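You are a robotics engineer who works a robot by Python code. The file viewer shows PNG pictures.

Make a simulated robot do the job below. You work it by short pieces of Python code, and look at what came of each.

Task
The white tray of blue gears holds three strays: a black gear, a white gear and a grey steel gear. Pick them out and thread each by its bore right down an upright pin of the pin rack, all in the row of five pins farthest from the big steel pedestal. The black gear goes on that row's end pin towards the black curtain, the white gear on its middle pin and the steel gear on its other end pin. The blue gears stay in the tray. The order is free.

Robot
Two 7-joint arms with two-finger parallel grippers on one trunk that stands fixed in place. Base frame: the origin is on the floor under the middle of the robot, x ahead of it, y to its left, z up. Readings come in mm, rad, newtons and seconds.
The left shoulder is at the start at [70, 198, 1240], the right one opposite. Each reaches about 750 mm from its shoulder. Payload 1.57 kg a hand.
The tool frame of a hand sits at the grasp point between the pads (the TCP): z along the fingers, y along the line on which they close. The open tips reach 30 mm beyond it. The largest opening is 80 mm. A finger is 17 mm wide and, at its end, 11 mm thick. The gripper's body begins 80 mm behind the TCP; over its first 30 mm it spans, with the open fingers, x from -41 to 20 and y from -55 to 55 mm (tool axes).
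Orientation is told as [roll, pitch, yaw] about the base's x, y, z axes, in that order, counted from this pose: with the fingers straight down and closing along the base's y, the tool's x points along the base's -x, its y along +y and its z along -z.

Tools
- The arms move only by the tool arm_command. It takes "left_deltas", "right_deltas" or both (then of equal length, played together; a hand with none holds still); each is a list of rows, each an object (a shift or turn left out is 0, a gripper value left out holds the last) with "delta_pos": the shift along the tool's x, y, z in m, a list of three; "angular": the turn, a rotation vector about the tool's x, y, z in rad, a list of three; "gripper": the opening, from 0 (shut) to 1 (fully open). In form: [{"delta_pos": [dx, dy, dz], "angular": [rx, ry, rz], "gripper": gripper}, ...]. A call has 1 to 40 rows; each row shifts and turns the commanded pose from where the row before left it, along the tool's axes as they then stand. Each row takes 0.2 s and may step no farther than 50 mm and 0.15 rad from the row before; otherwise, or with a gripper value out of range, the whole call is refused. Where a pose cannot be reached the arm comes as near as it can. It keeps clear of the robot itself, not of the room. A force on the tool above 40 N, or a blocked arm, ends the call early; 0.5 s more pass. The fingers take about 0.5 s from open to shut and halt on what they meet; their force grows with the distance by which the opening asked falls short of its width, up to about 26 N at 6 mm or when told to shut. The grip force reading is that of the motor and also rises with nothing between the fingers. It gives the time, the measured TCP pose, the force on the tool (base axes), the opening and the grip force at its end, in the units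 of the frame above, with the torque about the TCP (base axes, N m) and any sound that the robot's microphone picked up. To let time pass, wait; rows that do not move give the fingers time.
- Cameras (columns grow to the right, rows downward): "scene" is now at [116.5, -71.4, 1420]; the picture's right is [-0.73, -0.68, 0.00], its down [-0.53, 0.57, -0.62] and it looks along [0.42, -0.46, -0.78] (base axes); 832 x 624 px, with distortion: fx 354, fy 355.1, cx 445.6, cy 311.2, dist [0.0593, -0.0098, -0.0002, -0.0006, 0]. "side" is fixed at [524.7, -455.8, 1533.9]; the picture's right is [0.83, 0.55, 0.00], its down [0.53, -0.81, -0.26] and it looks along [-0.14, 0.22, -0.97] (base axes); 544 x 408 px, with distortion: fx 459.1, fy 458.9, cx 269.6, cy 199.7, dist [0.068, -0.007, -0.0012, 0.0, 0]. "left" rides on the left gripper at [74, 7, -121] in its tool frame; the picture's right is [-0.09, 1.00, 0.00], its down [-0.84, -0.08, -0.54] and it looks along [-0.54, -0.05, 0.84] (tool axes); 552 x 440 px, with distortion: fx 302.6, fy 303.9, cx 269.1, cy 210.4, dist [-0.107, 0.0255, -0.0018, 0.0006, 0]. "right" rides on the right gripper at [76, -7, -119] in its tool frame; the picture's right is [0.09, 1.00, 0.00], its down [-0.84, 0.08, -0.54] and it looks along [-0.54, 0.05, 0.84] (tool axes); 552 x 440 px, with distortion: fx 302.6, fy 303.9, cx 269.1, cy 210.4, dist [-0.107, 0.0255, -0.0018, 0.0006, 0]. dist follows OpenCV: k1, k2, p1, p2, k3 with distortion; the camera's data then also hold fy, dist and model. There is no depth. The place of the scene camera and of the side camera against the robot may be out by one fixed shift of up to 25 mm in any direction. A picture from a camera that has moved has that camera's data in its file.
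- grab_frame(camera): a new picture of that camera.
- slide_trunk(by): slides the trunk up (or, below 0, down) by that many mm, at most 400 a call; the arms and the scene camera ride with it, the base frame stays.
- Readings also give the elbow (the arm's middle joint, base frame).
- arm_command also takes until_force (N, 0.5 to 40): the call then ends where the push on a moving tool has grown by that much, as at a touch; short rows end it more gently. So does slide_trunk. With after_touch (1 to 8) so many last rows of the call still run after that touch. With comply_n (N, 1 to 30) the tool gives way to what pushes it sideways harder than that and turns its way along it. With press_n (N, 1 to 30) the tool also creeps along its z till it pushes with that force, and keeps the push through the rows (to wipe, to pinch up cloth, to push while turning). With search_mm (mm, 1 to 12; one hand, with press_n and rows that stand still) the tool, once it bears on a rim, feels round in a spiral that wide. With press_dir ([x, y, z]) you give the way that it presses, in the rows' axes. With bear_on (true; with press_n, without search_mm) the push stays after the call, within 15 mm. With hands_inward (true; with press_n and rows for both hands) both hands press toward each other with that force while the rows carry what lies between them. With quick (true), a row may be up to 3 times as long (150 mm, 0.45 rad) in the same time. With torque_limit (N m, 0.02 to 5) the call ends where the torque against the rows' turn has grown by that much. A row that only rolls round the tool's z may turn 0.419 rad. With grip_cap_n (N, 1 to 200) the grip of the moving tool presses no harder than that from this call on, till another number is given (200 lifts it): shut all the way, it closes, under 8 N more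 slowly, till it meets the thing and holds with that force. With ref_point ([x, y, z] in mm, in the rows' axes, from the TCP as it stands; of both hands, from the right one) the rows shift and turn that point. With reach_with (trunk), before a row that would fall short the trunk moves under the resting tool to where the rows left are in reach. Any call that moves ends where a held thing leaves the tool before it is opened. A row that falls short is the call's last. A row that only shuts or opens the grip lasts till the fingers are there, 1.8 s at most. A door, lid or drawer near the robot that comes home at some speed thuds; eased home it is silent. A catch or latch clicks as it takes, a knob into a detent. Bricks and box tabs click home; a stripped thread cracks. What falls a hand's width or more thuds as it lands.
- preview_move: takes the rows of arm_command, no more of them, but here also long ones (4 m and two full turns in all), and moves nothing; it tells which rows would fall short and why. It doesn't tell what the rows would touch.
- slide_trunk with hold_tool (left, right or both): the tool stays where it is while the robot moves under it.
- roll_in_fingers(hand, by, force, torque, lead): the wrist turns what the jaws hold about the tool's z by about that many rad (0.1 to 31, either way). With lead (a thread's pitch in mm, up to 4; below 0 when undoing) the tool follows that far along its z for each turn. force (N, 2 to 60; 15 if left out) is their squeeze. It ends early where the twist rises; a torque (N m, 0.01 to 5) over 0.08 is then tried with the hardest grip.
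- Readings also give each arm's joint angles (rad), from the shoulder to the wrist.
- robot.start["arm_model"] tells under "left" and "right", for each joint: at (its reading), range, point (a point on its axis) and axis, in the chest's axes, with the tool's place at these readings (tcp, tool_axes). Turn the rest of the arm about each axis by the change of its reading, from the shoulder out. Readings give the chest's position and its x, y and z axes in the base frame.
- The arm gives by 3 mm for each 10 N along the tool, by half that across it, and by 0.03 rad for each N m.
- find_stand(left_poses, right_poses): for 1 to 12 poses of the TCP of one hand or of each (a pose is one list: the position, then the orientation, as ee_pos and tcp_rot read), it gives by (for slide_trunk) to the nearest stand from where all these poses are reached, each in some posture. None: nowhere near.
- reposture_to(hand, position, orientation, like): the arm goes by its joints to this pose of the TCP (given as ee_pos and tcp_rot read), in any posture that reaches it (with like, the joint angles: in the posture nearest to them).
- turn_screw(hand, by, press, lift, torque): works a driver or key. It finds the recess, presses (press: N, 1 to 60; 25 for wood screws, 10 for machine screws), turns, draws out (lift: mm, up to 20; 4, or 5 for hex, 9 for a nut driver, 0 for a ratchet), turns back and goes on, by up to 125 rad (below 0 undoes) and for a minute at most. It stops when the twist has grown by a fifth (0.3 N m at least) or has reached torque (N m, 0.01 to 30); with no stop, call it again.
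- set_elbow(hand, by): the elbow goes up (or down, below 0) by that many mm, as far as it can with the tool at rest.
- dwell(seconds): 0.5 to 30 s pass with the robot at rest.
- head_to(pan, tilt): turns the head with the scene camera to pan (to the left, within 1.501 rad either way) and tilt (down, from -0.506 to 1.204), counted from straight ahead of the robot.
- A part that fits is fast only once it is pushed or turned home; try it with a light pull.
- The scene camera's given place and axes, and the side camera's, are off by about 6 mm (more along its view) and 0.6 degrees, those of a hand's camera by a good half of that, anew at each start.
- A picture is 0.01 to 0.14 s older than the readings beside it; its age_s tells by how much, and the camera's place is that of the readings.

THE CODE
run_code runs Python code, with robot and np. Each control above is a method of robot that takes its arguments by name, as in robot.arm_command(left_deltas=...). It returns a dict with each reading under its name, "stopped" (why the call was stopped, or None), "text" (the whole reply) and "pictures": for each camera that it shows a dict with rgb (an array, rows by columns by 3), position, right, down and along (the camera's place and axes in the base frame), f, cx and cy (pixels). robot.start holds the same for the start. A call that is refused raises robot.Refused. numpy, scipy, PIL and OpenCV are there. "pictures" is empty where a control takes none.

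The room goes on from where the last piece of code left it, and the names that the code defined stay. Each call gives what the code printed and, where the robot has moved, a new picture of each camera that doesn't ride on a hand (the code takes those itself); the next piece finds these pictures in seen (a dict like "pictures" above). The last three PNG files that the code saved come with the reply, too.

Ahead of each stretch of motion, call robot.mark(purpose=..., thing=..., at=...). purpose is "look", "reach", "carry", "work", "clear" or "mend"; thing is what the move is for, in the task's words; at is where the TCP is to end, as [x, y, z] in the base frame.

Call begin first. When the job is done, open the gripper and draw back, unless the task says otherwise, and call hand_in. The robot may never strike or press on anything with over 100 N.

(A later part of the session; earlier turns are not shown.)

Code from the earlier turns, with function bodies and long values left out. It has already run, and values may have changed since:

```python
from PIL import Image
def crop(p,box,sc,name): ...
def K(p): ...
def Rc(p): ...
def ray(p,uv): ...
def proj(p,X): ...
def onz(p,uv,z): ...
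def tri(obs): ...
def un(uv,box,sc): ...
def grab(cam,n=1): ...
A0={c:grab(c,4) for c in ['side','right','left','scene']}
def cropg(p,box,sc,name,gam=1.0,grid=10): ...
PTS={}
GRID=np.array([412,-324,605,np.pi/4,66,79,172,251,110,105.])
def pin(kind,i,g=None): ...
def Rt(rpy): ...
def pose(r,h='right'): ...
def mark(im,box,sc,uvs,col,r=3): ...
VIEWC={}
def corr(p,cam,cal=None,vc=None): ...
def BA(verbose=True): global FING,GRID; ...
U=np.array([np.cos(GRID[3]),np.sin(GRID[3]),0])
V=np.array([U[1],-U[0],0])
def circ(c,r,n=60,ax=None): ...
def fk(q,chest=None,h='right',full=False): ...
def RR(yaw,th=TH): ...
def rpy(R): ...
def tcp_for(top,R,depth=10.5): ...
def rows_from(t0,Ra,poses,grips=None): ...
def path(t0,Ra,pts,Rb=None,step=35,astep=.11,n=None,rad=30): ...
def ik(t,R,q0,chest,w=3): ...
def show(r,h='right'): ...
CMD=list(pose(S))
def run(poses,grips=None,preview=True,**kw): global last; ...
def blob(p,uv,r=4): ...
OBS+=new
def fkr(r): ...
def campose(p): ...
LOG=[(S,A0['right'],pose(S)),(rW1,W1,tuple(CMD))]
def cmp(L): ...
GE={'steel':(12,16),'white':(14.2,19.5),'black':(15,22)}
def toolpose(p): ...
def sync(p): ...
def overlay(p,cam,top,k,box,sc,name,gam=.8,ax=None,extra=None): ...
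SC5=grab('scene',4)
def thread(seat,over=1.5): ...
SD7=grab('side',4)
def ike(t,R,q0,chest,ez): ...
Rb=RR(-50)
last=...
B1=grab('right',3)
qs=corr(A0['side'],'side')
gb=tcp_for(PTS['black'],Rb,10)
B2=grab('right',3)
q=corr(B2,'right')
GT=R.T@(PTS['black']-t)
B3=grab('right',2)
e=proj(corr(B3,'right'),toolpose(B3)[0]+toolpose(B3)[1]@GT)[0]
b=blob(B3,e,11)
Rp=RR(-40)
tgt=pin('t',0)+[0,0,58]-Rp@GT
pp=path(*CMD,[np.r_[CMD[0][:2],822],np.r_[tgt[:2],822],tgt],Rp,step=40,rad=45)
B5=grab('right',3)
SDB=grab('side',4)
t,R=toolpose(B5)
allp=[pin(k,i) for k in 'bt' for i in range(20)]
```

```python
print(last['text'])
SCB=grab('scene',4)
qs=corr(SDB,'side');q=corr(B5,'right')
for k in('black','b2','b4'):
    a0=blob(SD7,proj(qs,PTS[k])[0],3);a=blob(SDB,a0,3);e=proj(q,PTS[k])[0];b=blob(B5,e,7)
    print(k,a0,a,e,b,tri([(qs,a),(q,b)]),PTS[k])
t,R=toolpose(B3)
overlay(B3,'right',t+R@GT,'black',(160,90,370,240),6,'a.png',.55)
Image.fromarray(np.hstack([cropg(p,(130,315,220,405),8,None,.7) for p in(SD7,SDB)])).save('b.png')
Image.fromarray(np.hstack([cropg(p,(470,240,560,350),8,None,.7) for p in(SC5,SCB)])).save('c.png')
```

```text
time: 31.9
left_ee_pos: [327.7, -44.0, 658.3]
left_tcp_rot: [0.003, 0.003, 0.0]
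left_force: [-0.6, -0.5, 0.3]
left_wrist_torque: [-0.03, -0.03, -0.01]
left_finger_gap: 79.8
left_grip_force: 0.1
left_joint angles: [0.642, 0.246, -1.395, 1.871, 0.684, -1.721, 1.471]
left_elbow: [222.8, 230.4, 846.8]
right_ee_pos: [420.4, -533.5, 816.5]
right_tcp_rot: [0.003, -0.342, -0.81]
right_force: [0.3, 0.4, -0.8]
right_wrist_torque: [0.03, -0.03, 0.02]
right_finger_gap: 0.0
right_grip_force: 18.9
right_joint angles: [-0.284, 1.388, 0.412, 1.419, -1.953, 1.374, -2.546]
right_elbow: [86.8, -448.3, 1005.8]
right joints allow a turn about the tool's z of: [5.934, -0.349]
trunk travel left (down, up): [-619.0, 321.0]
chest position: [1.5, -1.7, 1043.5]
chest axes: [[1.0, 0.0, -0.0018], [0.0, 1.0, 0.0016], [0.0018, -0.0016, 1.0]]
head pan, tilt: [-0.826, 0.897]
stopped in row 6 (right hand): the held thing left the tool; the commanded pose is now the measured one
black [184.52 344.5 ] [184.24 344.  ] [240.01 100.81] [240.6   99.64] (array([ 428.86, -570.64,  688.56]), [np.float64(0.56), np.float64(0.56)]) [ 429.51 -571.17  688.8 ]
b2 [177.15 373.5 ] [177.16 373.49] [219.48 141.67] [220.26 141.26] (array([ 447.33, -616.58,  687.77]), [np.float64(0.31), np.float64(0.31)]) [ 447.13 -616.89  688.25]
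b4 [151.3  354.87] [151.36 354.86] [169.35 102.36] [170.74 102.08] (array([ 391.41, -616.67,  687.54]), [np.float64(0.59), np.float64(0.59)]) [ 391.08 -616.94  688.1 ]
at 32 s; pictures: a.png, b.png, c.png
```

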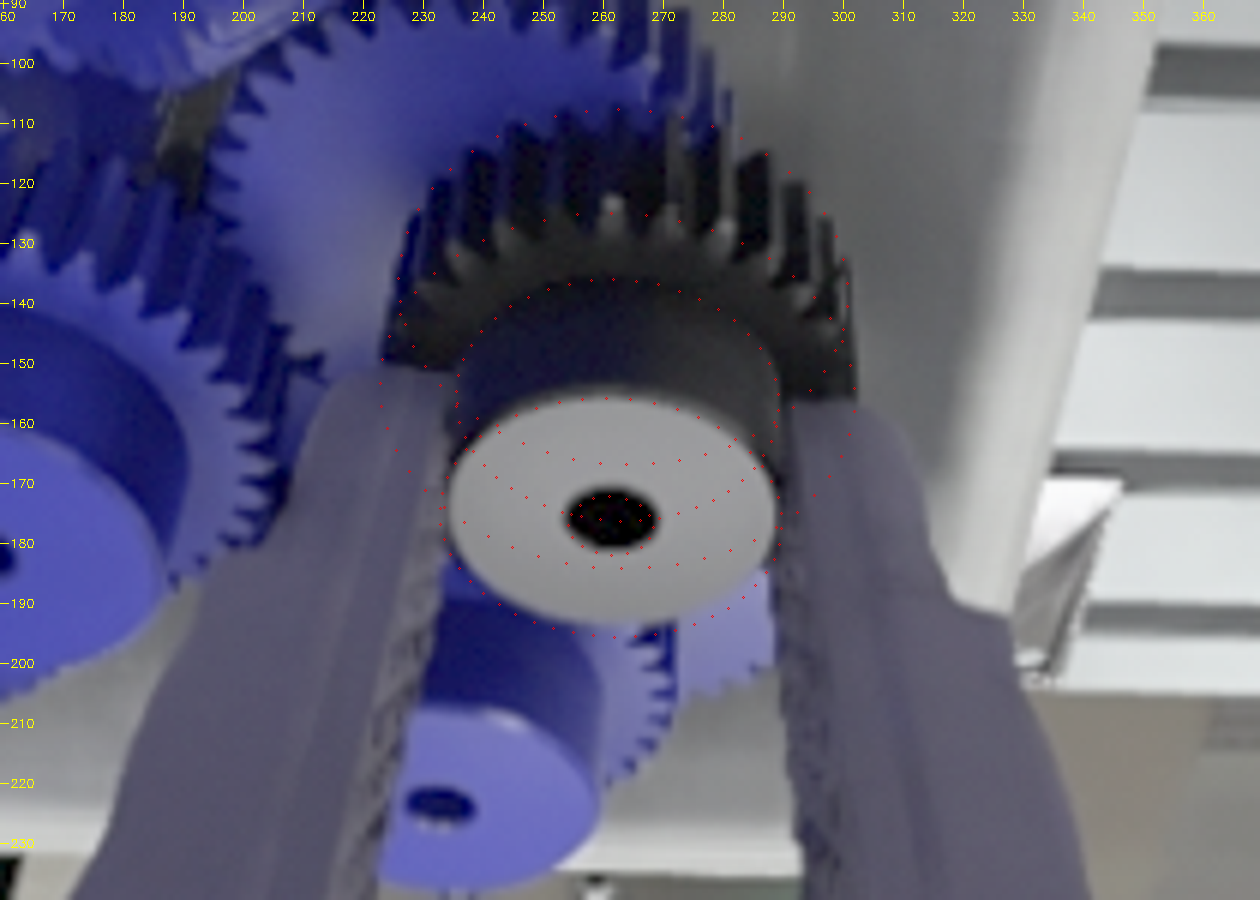

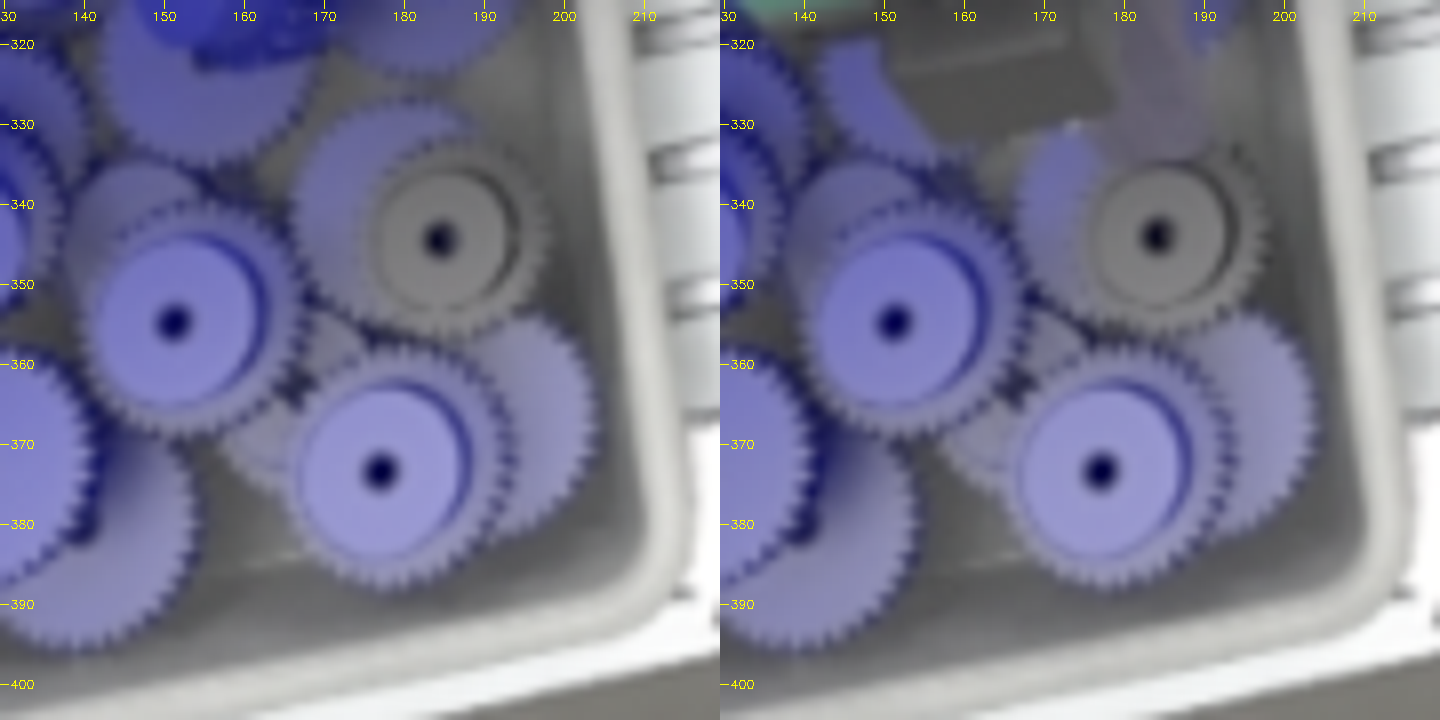

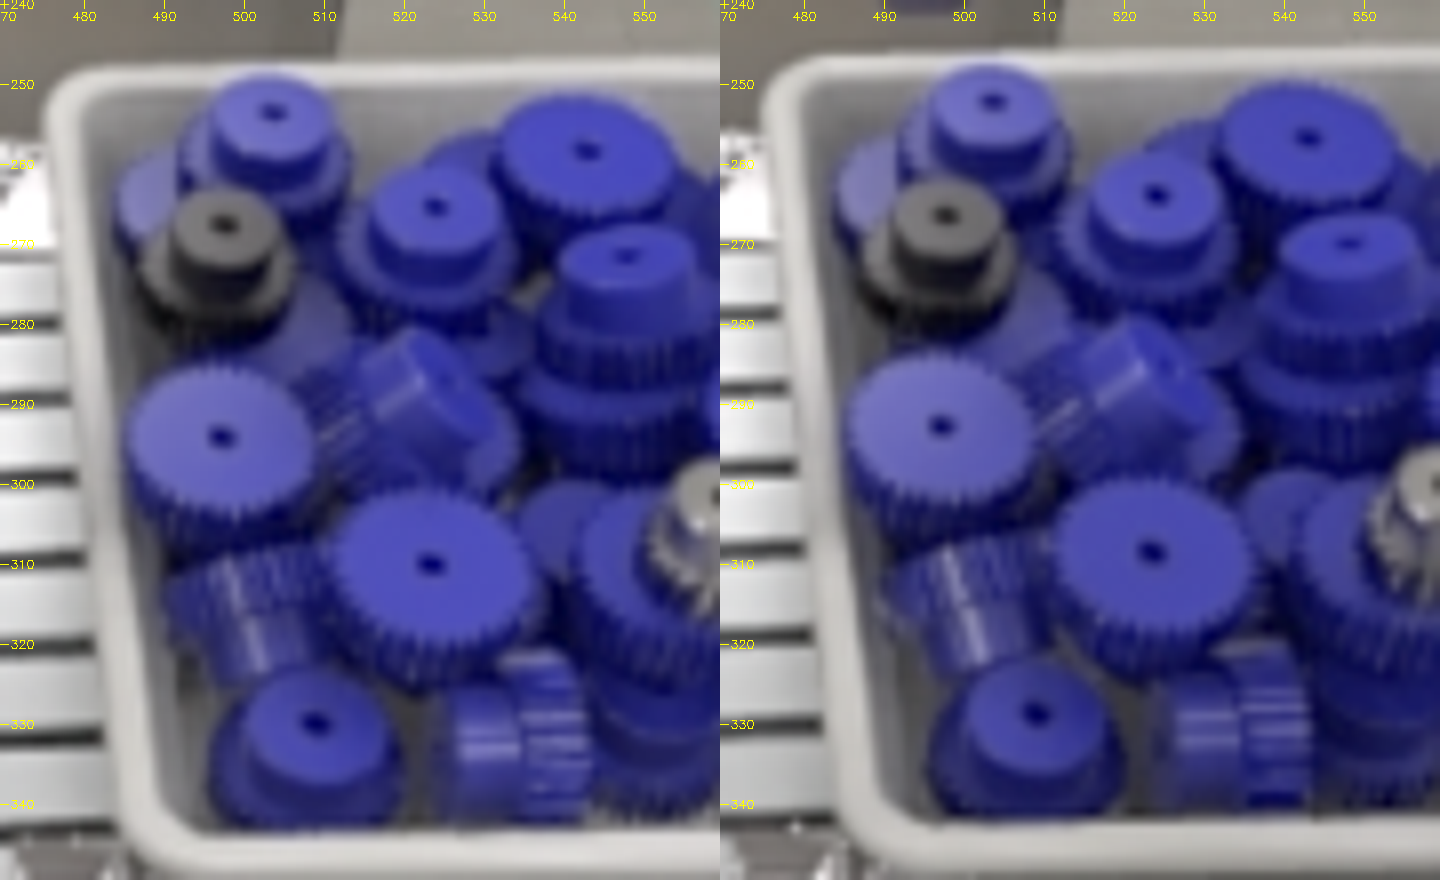

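```python
PTS['black2']=PTS['black']+[-.9,.6,0];GE['black2']=GE['black']
for k in('black2','b2','b4'):
    OBS.append(('right',B5,k,blob(B5,proj(q,PTS[k])[0],7),.3));OBS.append(('side',SDB,k,blob(SDB,proj(qs,PTS[k])[0],3),.3))
BA(False);print(PTS['black2'])
CMD[:]=toolpose(B5);gb=tcp_for(PTS['black2'],Rb,11.3)
robot.mark(purpose='mend',thing='black gear',at=gb.tolist())
pp=path(*CMD,[gb+[0,0,55],gb+[0,0,18]],Rb,step=25)
run(pp,[44/80]*len(pp))
B6=grab('right',2);q=corr(B6,'right')
for k,r in [('black2',10),('b2',8)]:
    e=proj(q,PTS[k])[0];b=blob(B6,e,r);print(k,e,b);assert np.linalg.norm(e-b)<6;OBS.append(('right',B6,k,b,.3))
BA(False);sync(B6);gb=tcp_for(PTS['black2'],Rb,11.3);print(gb-CMD[0])
run(path(*CMD,[gb],Rb,step=10))
B7=grab('right',3);q=corr(B7,'right')
for k,r in [('black2',11),('b2',9)]:
    e=proj(q,PTS[k])[0];b=blob(B7,e,r);print(k,e,b);OBS.append(('right',B7,k,b,.3))
BA(False)
t,R=toolpose(B7);GT=R.T@(PTS['black2']-t);print('gear in tool',GT,'lowest corner below top',PTS['black2'][2]-(t+R@[8,0,30])[2])
overlay(B7,'right',PTS['black2'],'black',(160,90,370,240),6,'a.png',.55);
```

```text
[ 428.72 -570.8   688.78]
stop None t 33.7 pos [423.8, -564.7, 722.8] rot [0.003, -0.345, -0.87] F [-0.1, -0.4, 0.1] T [-0.02, 0.0, 0.0] gap 43.5 gf 0.0 q [0.072, 1.279, -0.08, 1.173, -2.019, 1.154, -2.585] elbow [101.7, -439.2, 975.1] chest [1.7, -1.9, 1043.5]
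  err [ 0.35 -0.19 -0.87] [0.28 0.03 0.21]
black2 [262.27 156.25] [260.85 156.02]
b2 [235.13 205.19] [233.77 205.13]
[ -0.76  -0.32 -18.53]
stop None t 34.7 pos [423.4, -566.0, 706.0] rot [0.003, -0.347, -0.87] F [0.4, 0.2, 1.1] T [0.01, -0.01, -0.03] gap 43.5 gf 0.1 q [0.075, 1.248, -0.101, 1.145, -2.037, 1.117, -2.595] elbow [100.7, -433.2, 964.6] chest [1.5, -1.9, 1043.5]
  err [ 0.07 -1.35  0.45] [ 0.19 -0.05  0.21]
black2 [260.33 179.77] [263.49 179.76]
b2 [232.07 226.9 ] [234.9  226.76]
gear in tool [-1.97  1.2  19.88] lowest corner below top 12.908608804291589
at 35 s; pictures: scene, side, a.png
```

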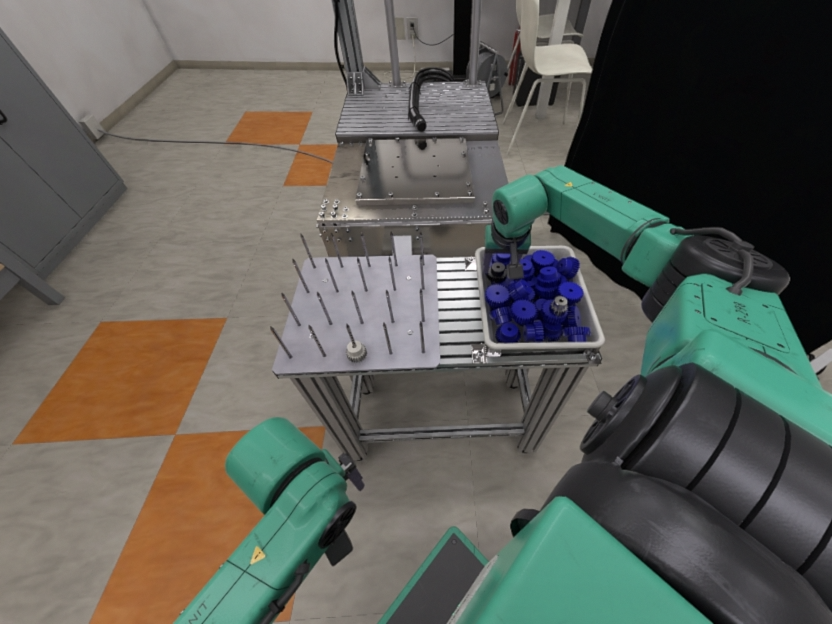

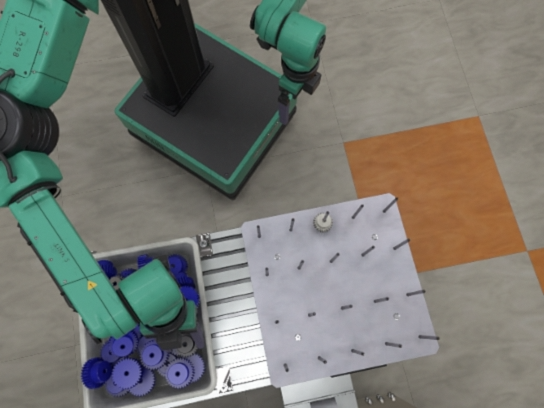

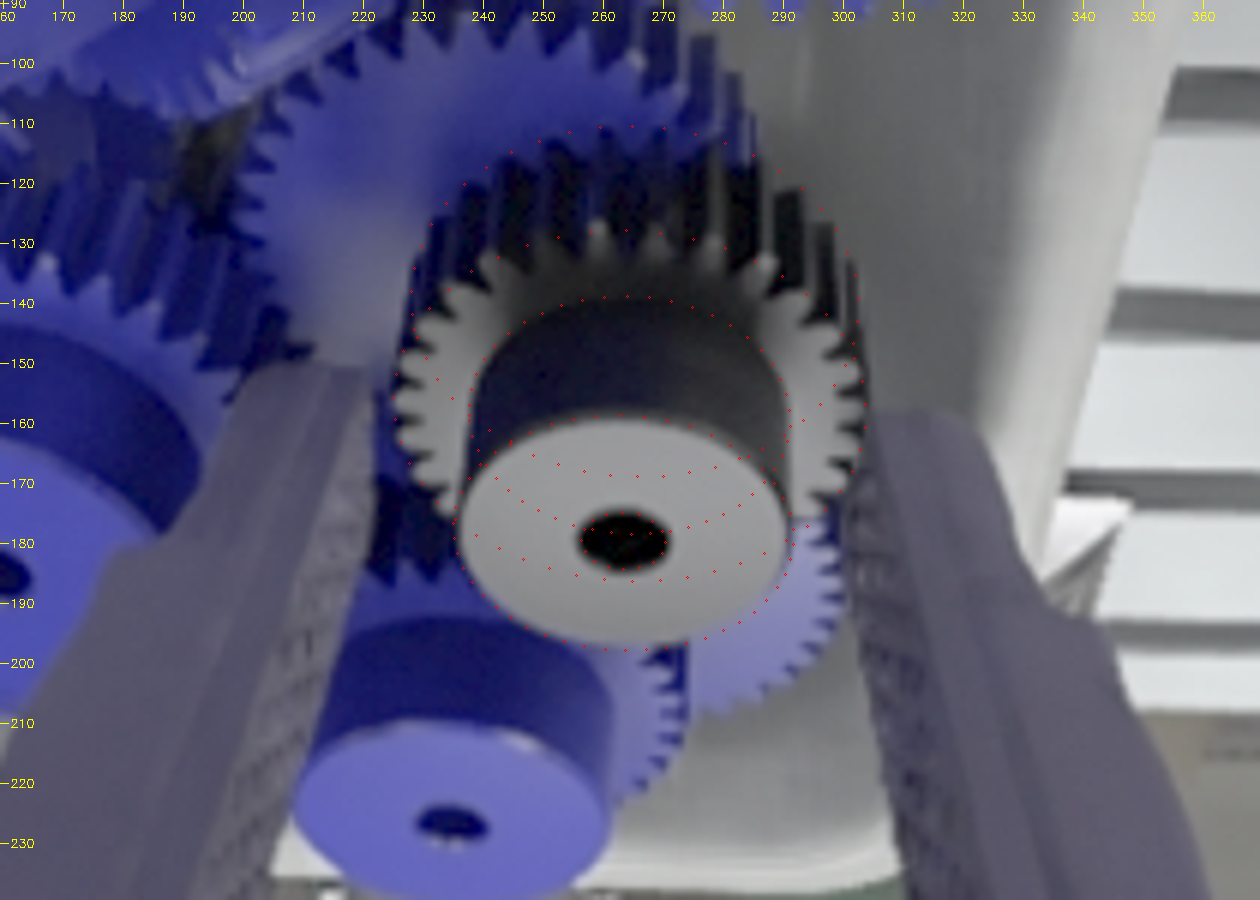

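```python
sync(B7);t,R=toolpose(B7);g2=t+R@(GT-np.array([0,0,17.4]))
robot.mark(purpose='mend',thing='black gear',at=g2.tolist())
run([(g2,Rb),(g2,Rb),(g2,Rb)],[None,None,0],preview=False)
B8=grab('right',2);print(blob(B8,(261,179),11),toolpose(B8)[0]-g2)
robot.mark(purpose='carry',thing='black gear',at=(pin('b',0)+[0,0,30]-Rp@[0,0,18]).tolist())
run([(g2+[0,0,z],Rb) for z in (1.5,4,8,13,18,22)],preview=False)
B9=grab('right',2);print(blob(B9,(261,179),11))
Image.fromarray(np.hstack([cropg(p,(190,90,340,240),5,None,.55) for p in(B8,B9)])).save('a.png')
```

```text
stop None t 36.0 pos [425.8, -566.2, 705.1] rot [0.003, -0.353, -0.869] F [-1.0, -0.1, 3.8] T [-0.02, -0.04, -0.02] gap 28.8 gf 26.3 q [0.103, 1.234, -0.112, 1.126, -2.051, 1.115, -2.606] elbow [108.3, -432.2, 962.0] chest [1.2, -1.3, 1043.6]
  err [ 0.83 -0.01  0.02] [-0.07 -0.27  0.27]
[261.38 178.34] [-0.27  0.04  0.66]
stop None t 37.5 pos [424.2, -567.3, 726.7] rot [0.001, -0.348, -0.867] F [0.0, -1.1, -0.4] T [-0.01, 0.03, 0.0] gap 28.8 gf 26.4 q [0.068, 1.295, -0.086, 1.171, -2.002, 1.145, -2.587] elbow [103.4, -436.5, 977.3] chest [1.6, -1.8, 1043.5]
  err [-0.77 -1.11 -0.38] [ 0.08 -0.    0.34]
[261.38 178.33]
at 38 s; pictures: scene, side, a.png
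```

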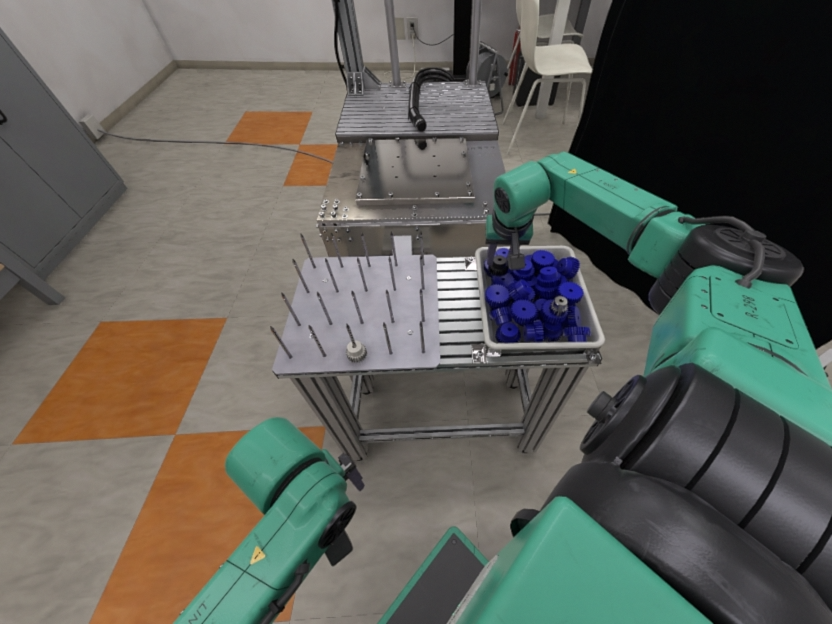

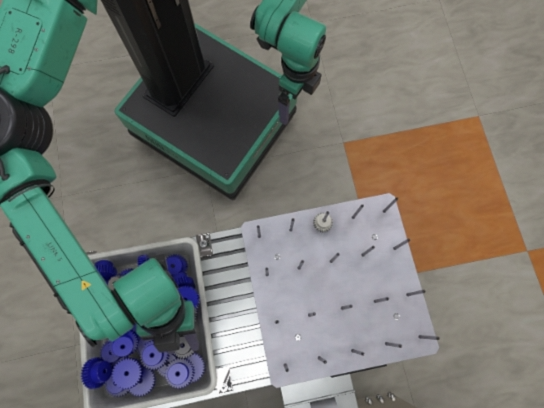

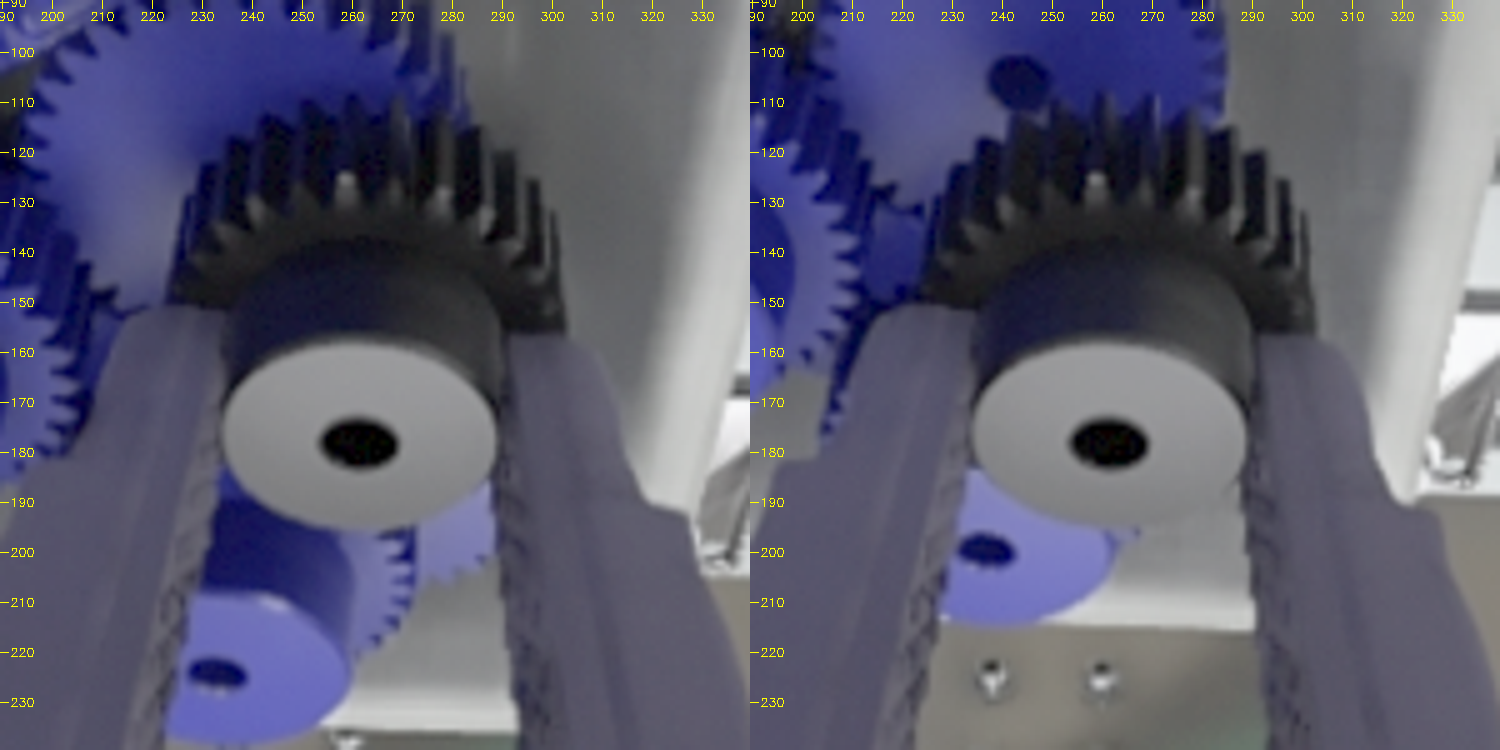

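```python
GT=np.array([-0.4,0.05,18.2])
Rp=RR(-40);tgt=pin('t',0)+[0,0,58]-Rp@GT
pp=path(*CMD,[np.r_[CMD[0][:2],820],np.r_[tgt[:2],820],tgt],Rp,step=32,rad=45)
run(pp)
B10=grab('right',3);LOG.append((last,B10,tuple(CMD)));cmp(LOG[-1:])
SDB2=grab('side',4)
t,R=toolpose(B10);allp=[pin(k,i) for k in 'bt' for i in range(20)]
print(blob(B10,(261,179),11))
overlay(B10,'right',t+R@GT,'black',(150,0,552,300),3.5,'a.png',extra=allp)
overlay(B10,'right',t+R@GT,'black',(200,20,340,210),6,'b.png',.6,extra=allp)
overlay(SDB2,'side',t+R@GT,'black',(210,180,310,260),10,'c.png',.6,extra=allp);
```

```text
stop None t 41.3 pos [417.2, -322.9, 806.7] rot [-0.002, -0.344, -0.692] F [0.0, -0.5, -1.4] T [-0.02, -0.02, -0.03] gap 28.8 gf 26.1 q [-0.545, 1.932, 0.325, 1.958, -1.724, 1.127, -1.803] elbow [142.7, -427.8, 1114.8] chest [2.4, -0.2, 1045.8]
  err [-1.69  1.68 -1.8 ] [0.1  0.29 0.31]
cmd [ 418.89 -324.58  808.5 ] read [-1.69  1.68 -1.8 ] fk [-2.95  3.06  0.34] cam [-2.12  1.82 -0.29] | deg [0.1  0.29 0.31] [0.18 0.14 0.23] [0.25 0.18 0.3 ]
[261.43 178.28]
at 41 s; pictures: scene, side, a.png, b.png, c.png
```

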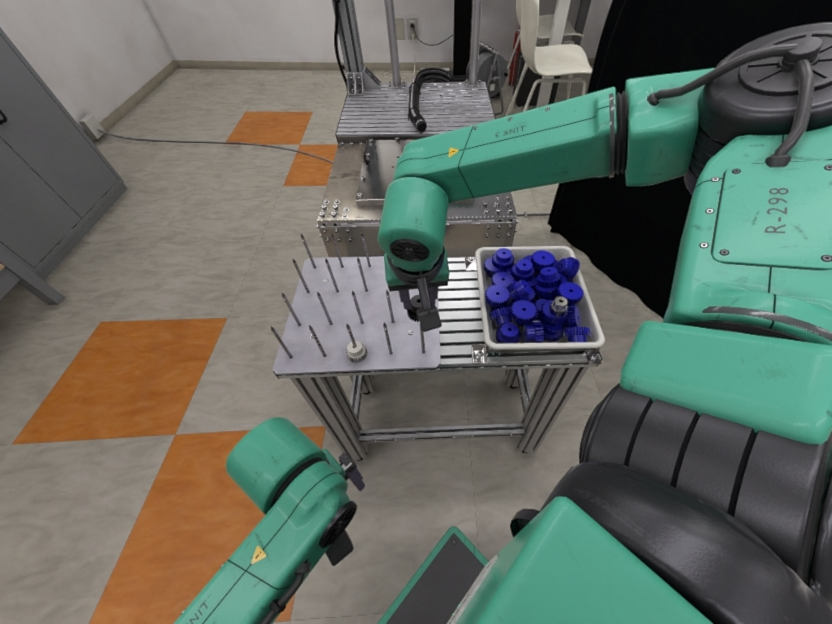

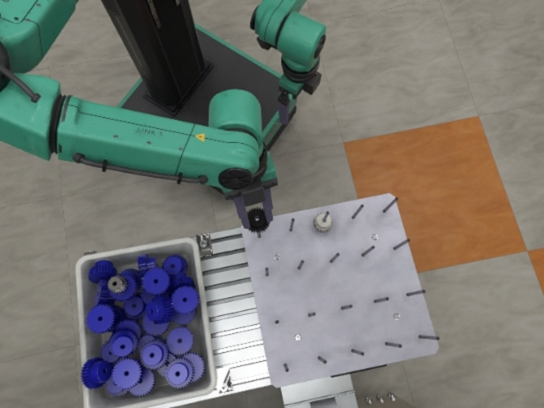

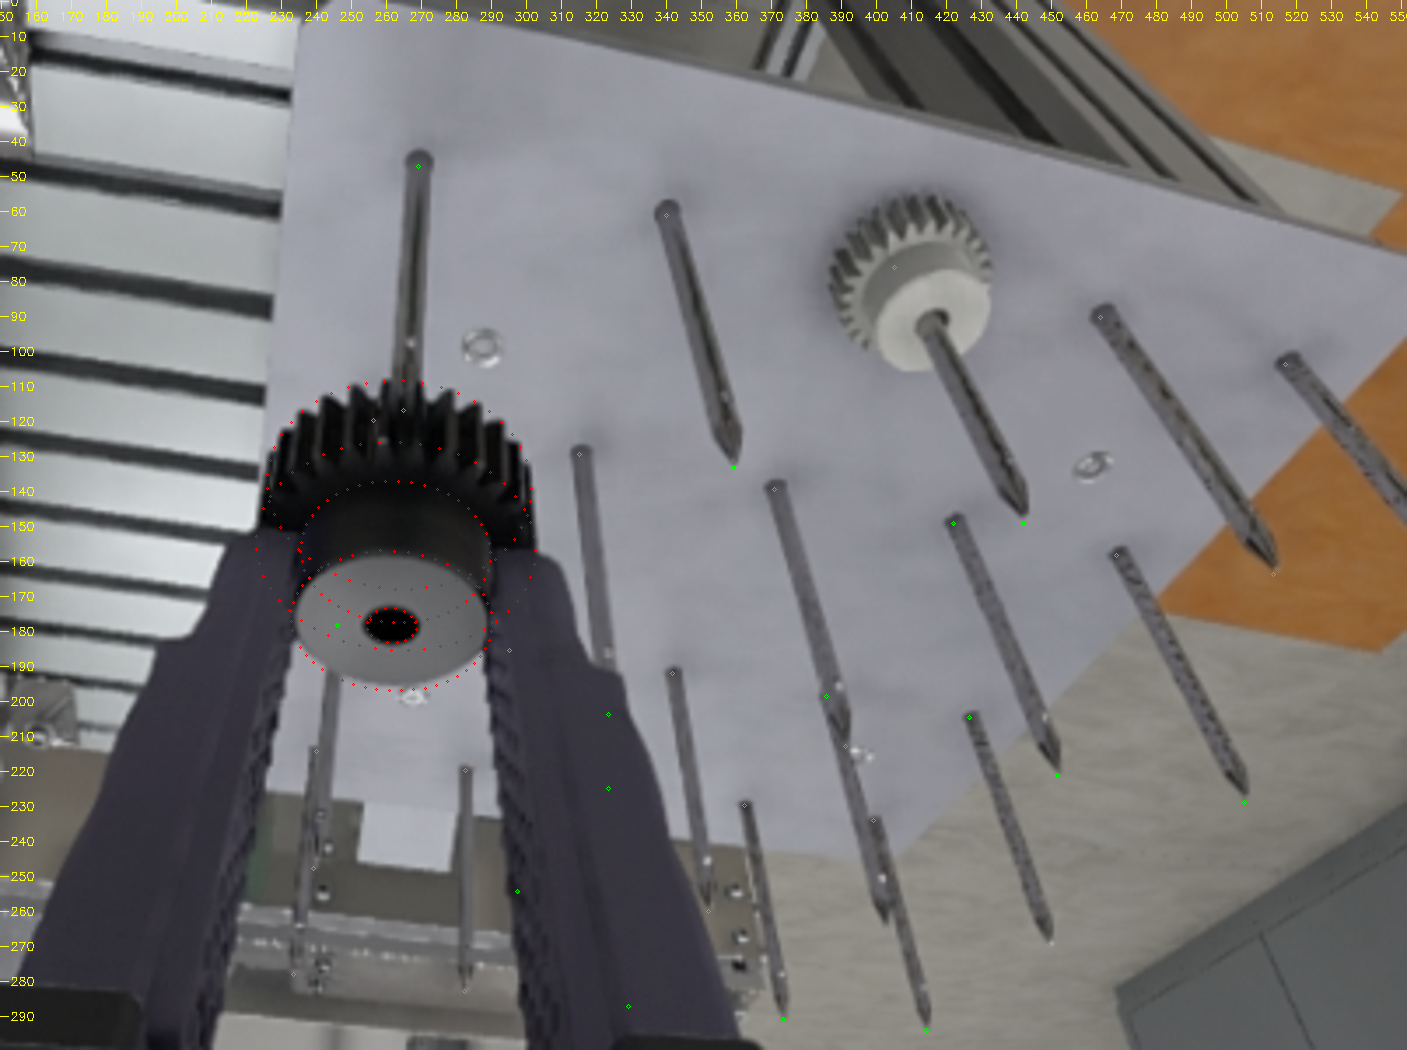

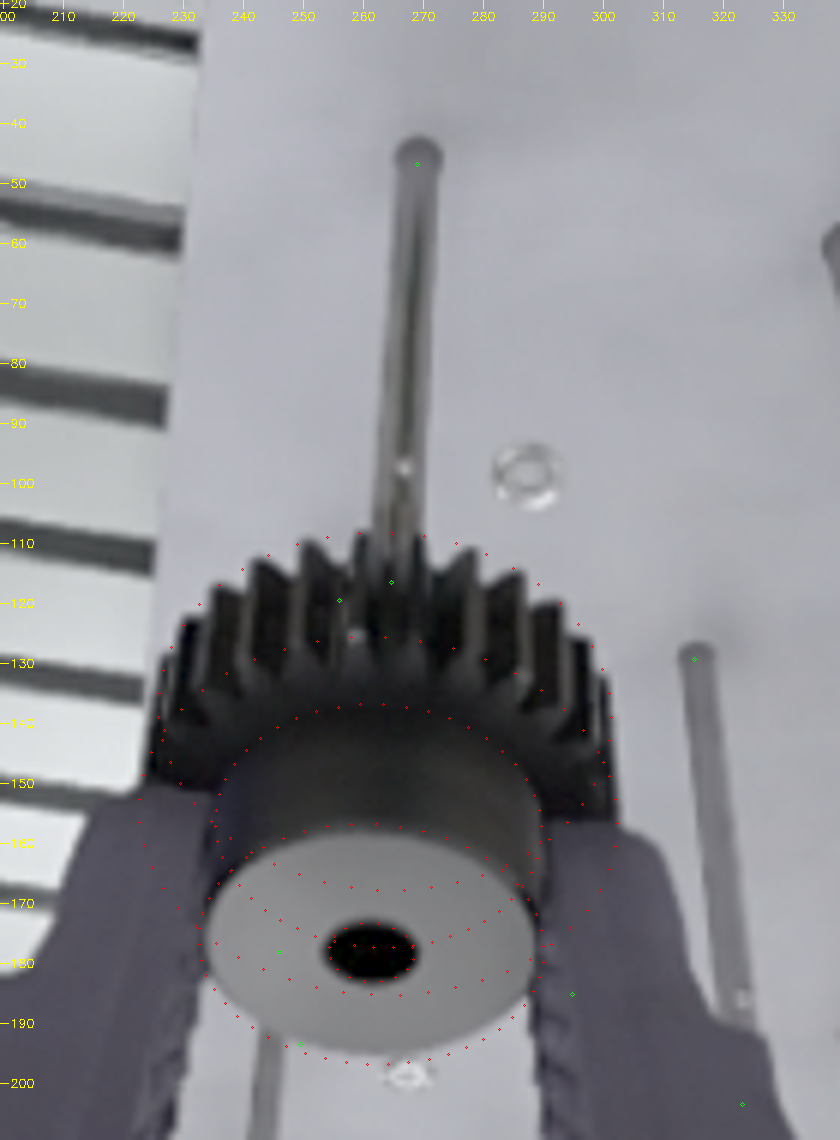

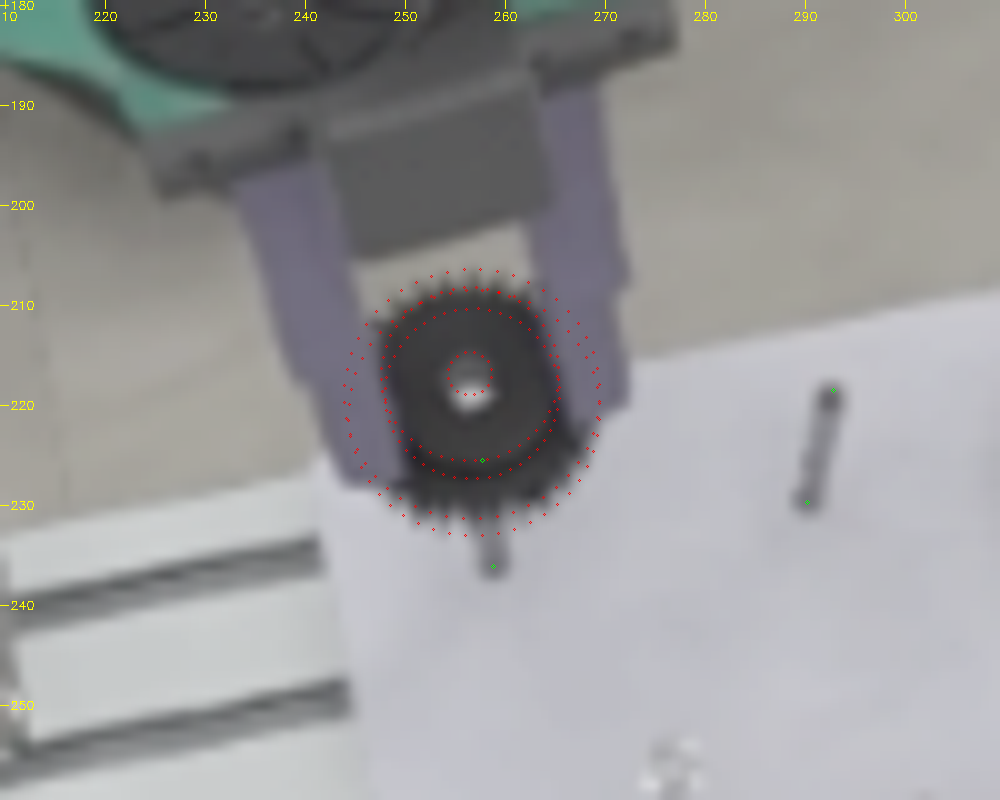

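```python
for k,uv in {('b',1):(667,211),('t',1):(736,465),('t',2):(1026,519),('b',3):(1103,315),('t',3):(1277,570),('b',4):(1289,362),('b',6):(581,453),('b',7):(776,487),('b',8):(956,521),('b',9):(1120,553),('t',8):(1060,773),('t',9):(1247,797),('b',12):(673,672),('b',14):(972,716),('b',16):(466,769)}.items():
    OBS.append(('right',B10,k,un(uv,(150,0),3.5),.6))
OBS.append(('right',B10,('b',0),(269.2,45.7),.4))
t,R=toolpose(B10);PTS['h2']=t+R@GT
OBS.append(('right',B10,'h2',blob(B10,(261,179),11),.3));OBS.append(('side',SDB2,'h2',(256.4,217.6),.4))
BA(False)
t,R=toolpose(B10);print('by tri',PTS['h2']-pin('t',0),'by GT',t+R@GT-pin('t',0),R.T@(PTS['h2']-t))
GT=(GT+R.T@(PTS['h2']-t))/2
sync(B10);seat=pin('b',0)+[0,0,30]-R@GT;pre=pin('t',0)+[0,0,36]-R@GT
tx=robot.preview_move(right_deltas=rows_from(*CMD,path(*CMD,[pre,seat-[0,0,3]],n=20)))['text'];print(tx)
robot.mark(purpose='carry',thing='black gear',at=seat.tolist())
run(path(*CMD,[pre+[0,0,10],pre],step=9))
B11=grab('right',3);SDB3=grab('side',4);VIEWC[id(B11)]=VIEWC[id(B10)]
t,R=toolpose(B11);print('off',t+R@GT-pin('t',0))
overlay(B11,'right',t+R@GT,'black',(200,30,460,230),5,'b.png',.6,extra=allp)
overlay(SDB3,'side',t+R@GT,'black',(230,195,290,250),14,'c.png',.6,extra=allp+[pin('t',0)+[0,0,36]]);
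```

```text
by tri [-1.47  1.08 57.27] by GT [-1.98  1.47 57.98] [-0.76  0.08 19.08]
every row is in reach
stop None t 42.6 pos [419.3, -326.5, 785.7] rot [-0.002, -0.344, -0.692] F [0.2, 0.2, -0.1] T [-0.02, 0.01, 0.03] gap 28.8 gf 26.4 q [-0.628, 1.963, 0.33, 1.932, -1.749, 1.054, -1.773] elbow [150.5, -429.3, 1116.2] chest [2.4, -0.3, 1045.8]
  err [ 0.6  -2.01 -0.95] [0.1  0.29 0.31]
off [ 0.22 -2.3  35.36]
at 43 s; pictures: scene, side, b.png, c.png
```

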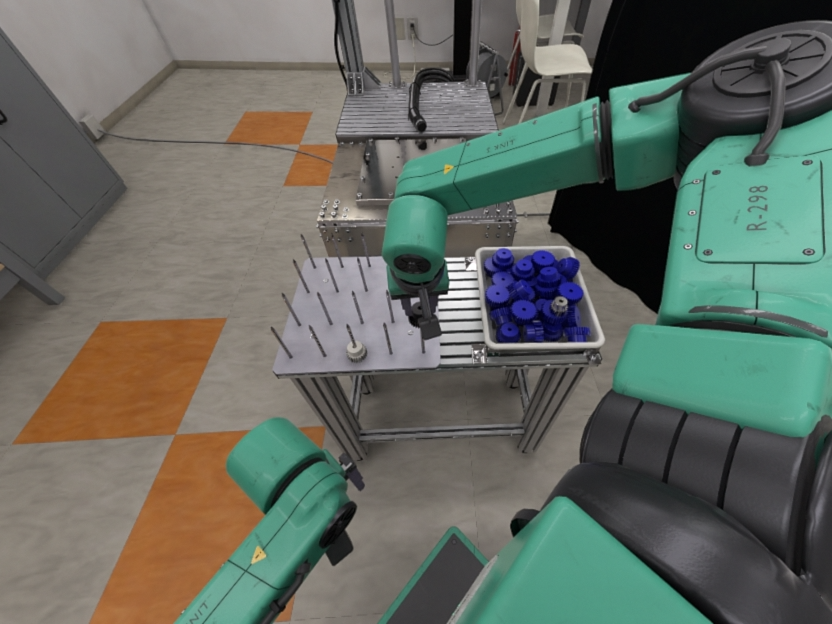

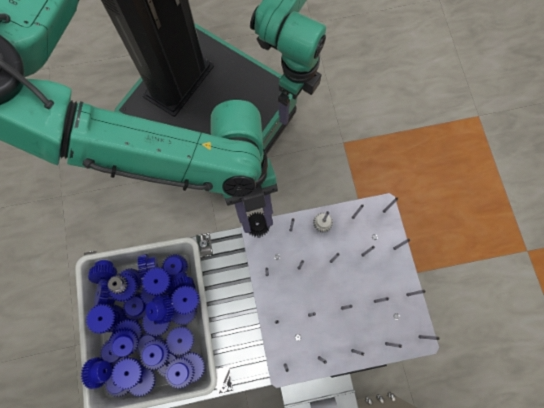

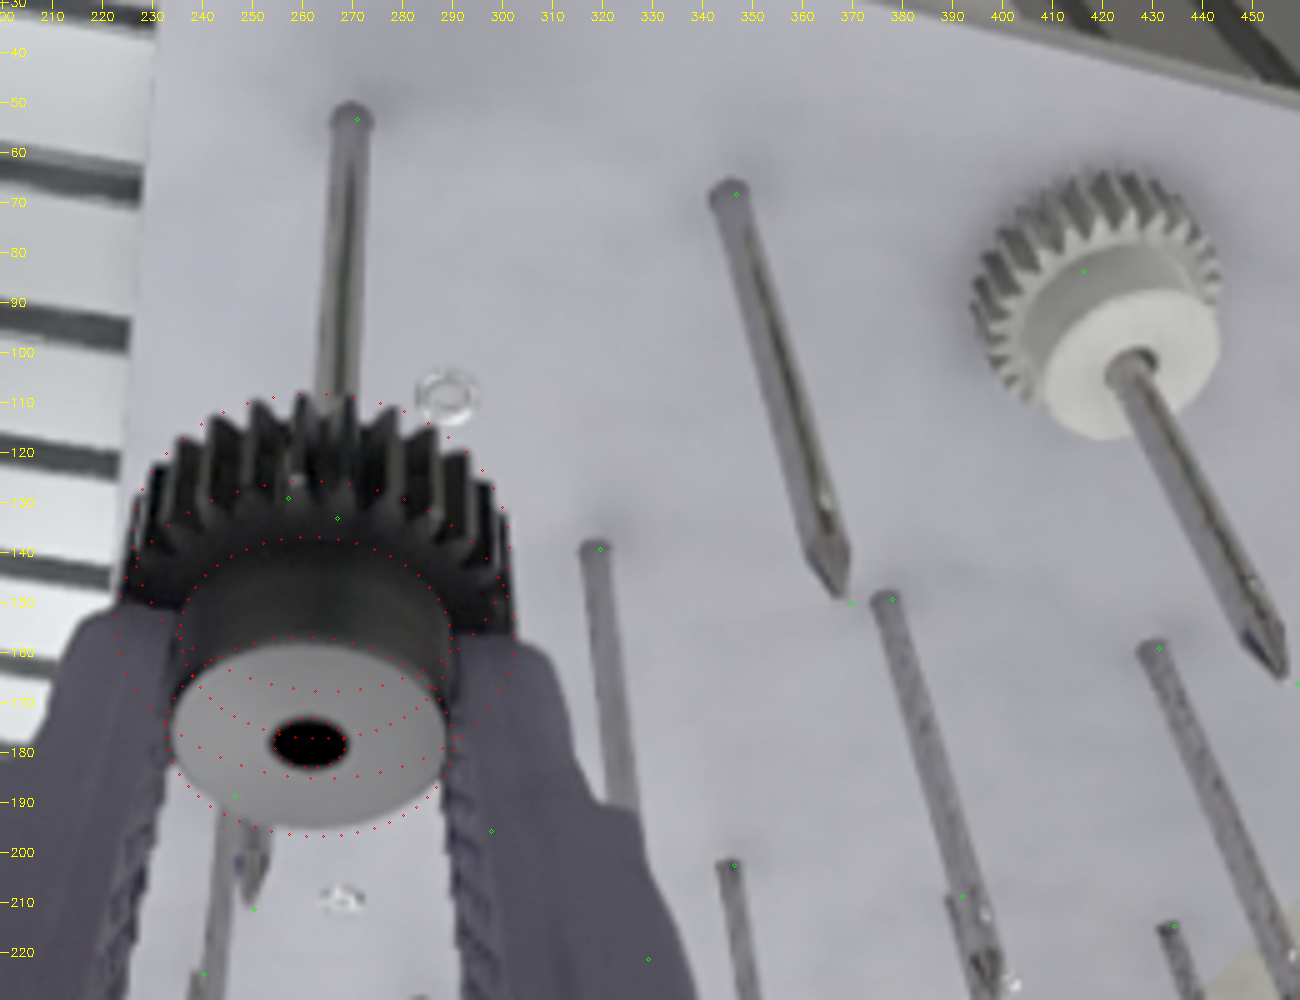

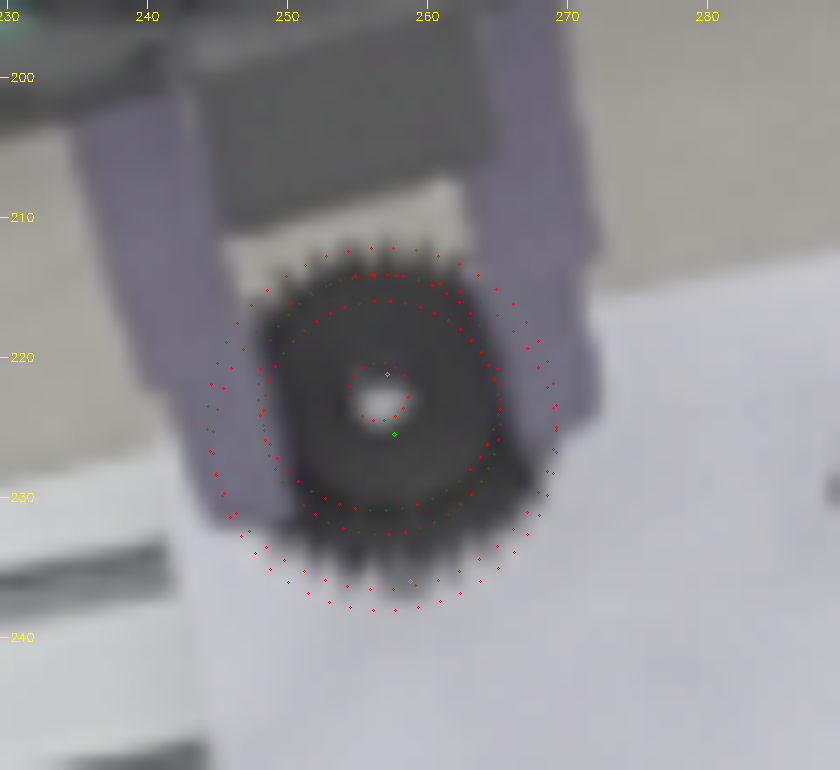

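```python
for k,uv in {('b',0):(351,121),('b',1):(729,196),('t',1):(844,603),('t',2):(1285,681),('b',6):(595,550),('b',7):(885,601),('b',8):(1152,651),('b',12):(729,867),('b',14):(1169,928),('t',5):(249,909)}.items():
    OBS.append(('right',B11,k,un(uv,(200,30),5),.5))
BA(False);t,R=toolpose(B11);print('off',t+R@GT-pin('t',0))
sync(B11);seat=pin('b',0)+[0,0,30.4]-R@GT
assert np.linalg.norm((seat-t)[:2])<3
seat[:2]=t[:2]+.8*(seat[:2]-t[:2])
thread(seat)
B12=grab('right',3);t,R=toolpose(B12);print(t-seat)
overlay(B12,'right',t+R@GT,'black',(180,80,350,330),5,'a.png',.6,extra=[pin(k,i) for k in 'bt' for i in range(20)]);
```

```text
off [ 0.33 -1.45 35.68]
stop None t 48.1 pos [419.6, -324.5, 678.6] rot [0.002, -0.353, -0.699] F [-2.0, 0.2, 5.5] T [-0.07, -0.07, -0.02] gap 28.8 gf 26.3 q [-1.096, 2.18, 0.41, 1.766, -1.901, 0.744, -1.503] elbow [218.6, -398.5, 1093.8] chest [1.3, 0.0, 1045.4]
  err [0.88 0.35 2.12] [-0.06 -0.24 -0.01]
[0.11 0.99 0.78]
at 48 s; pictures: scene, side, a.png
```

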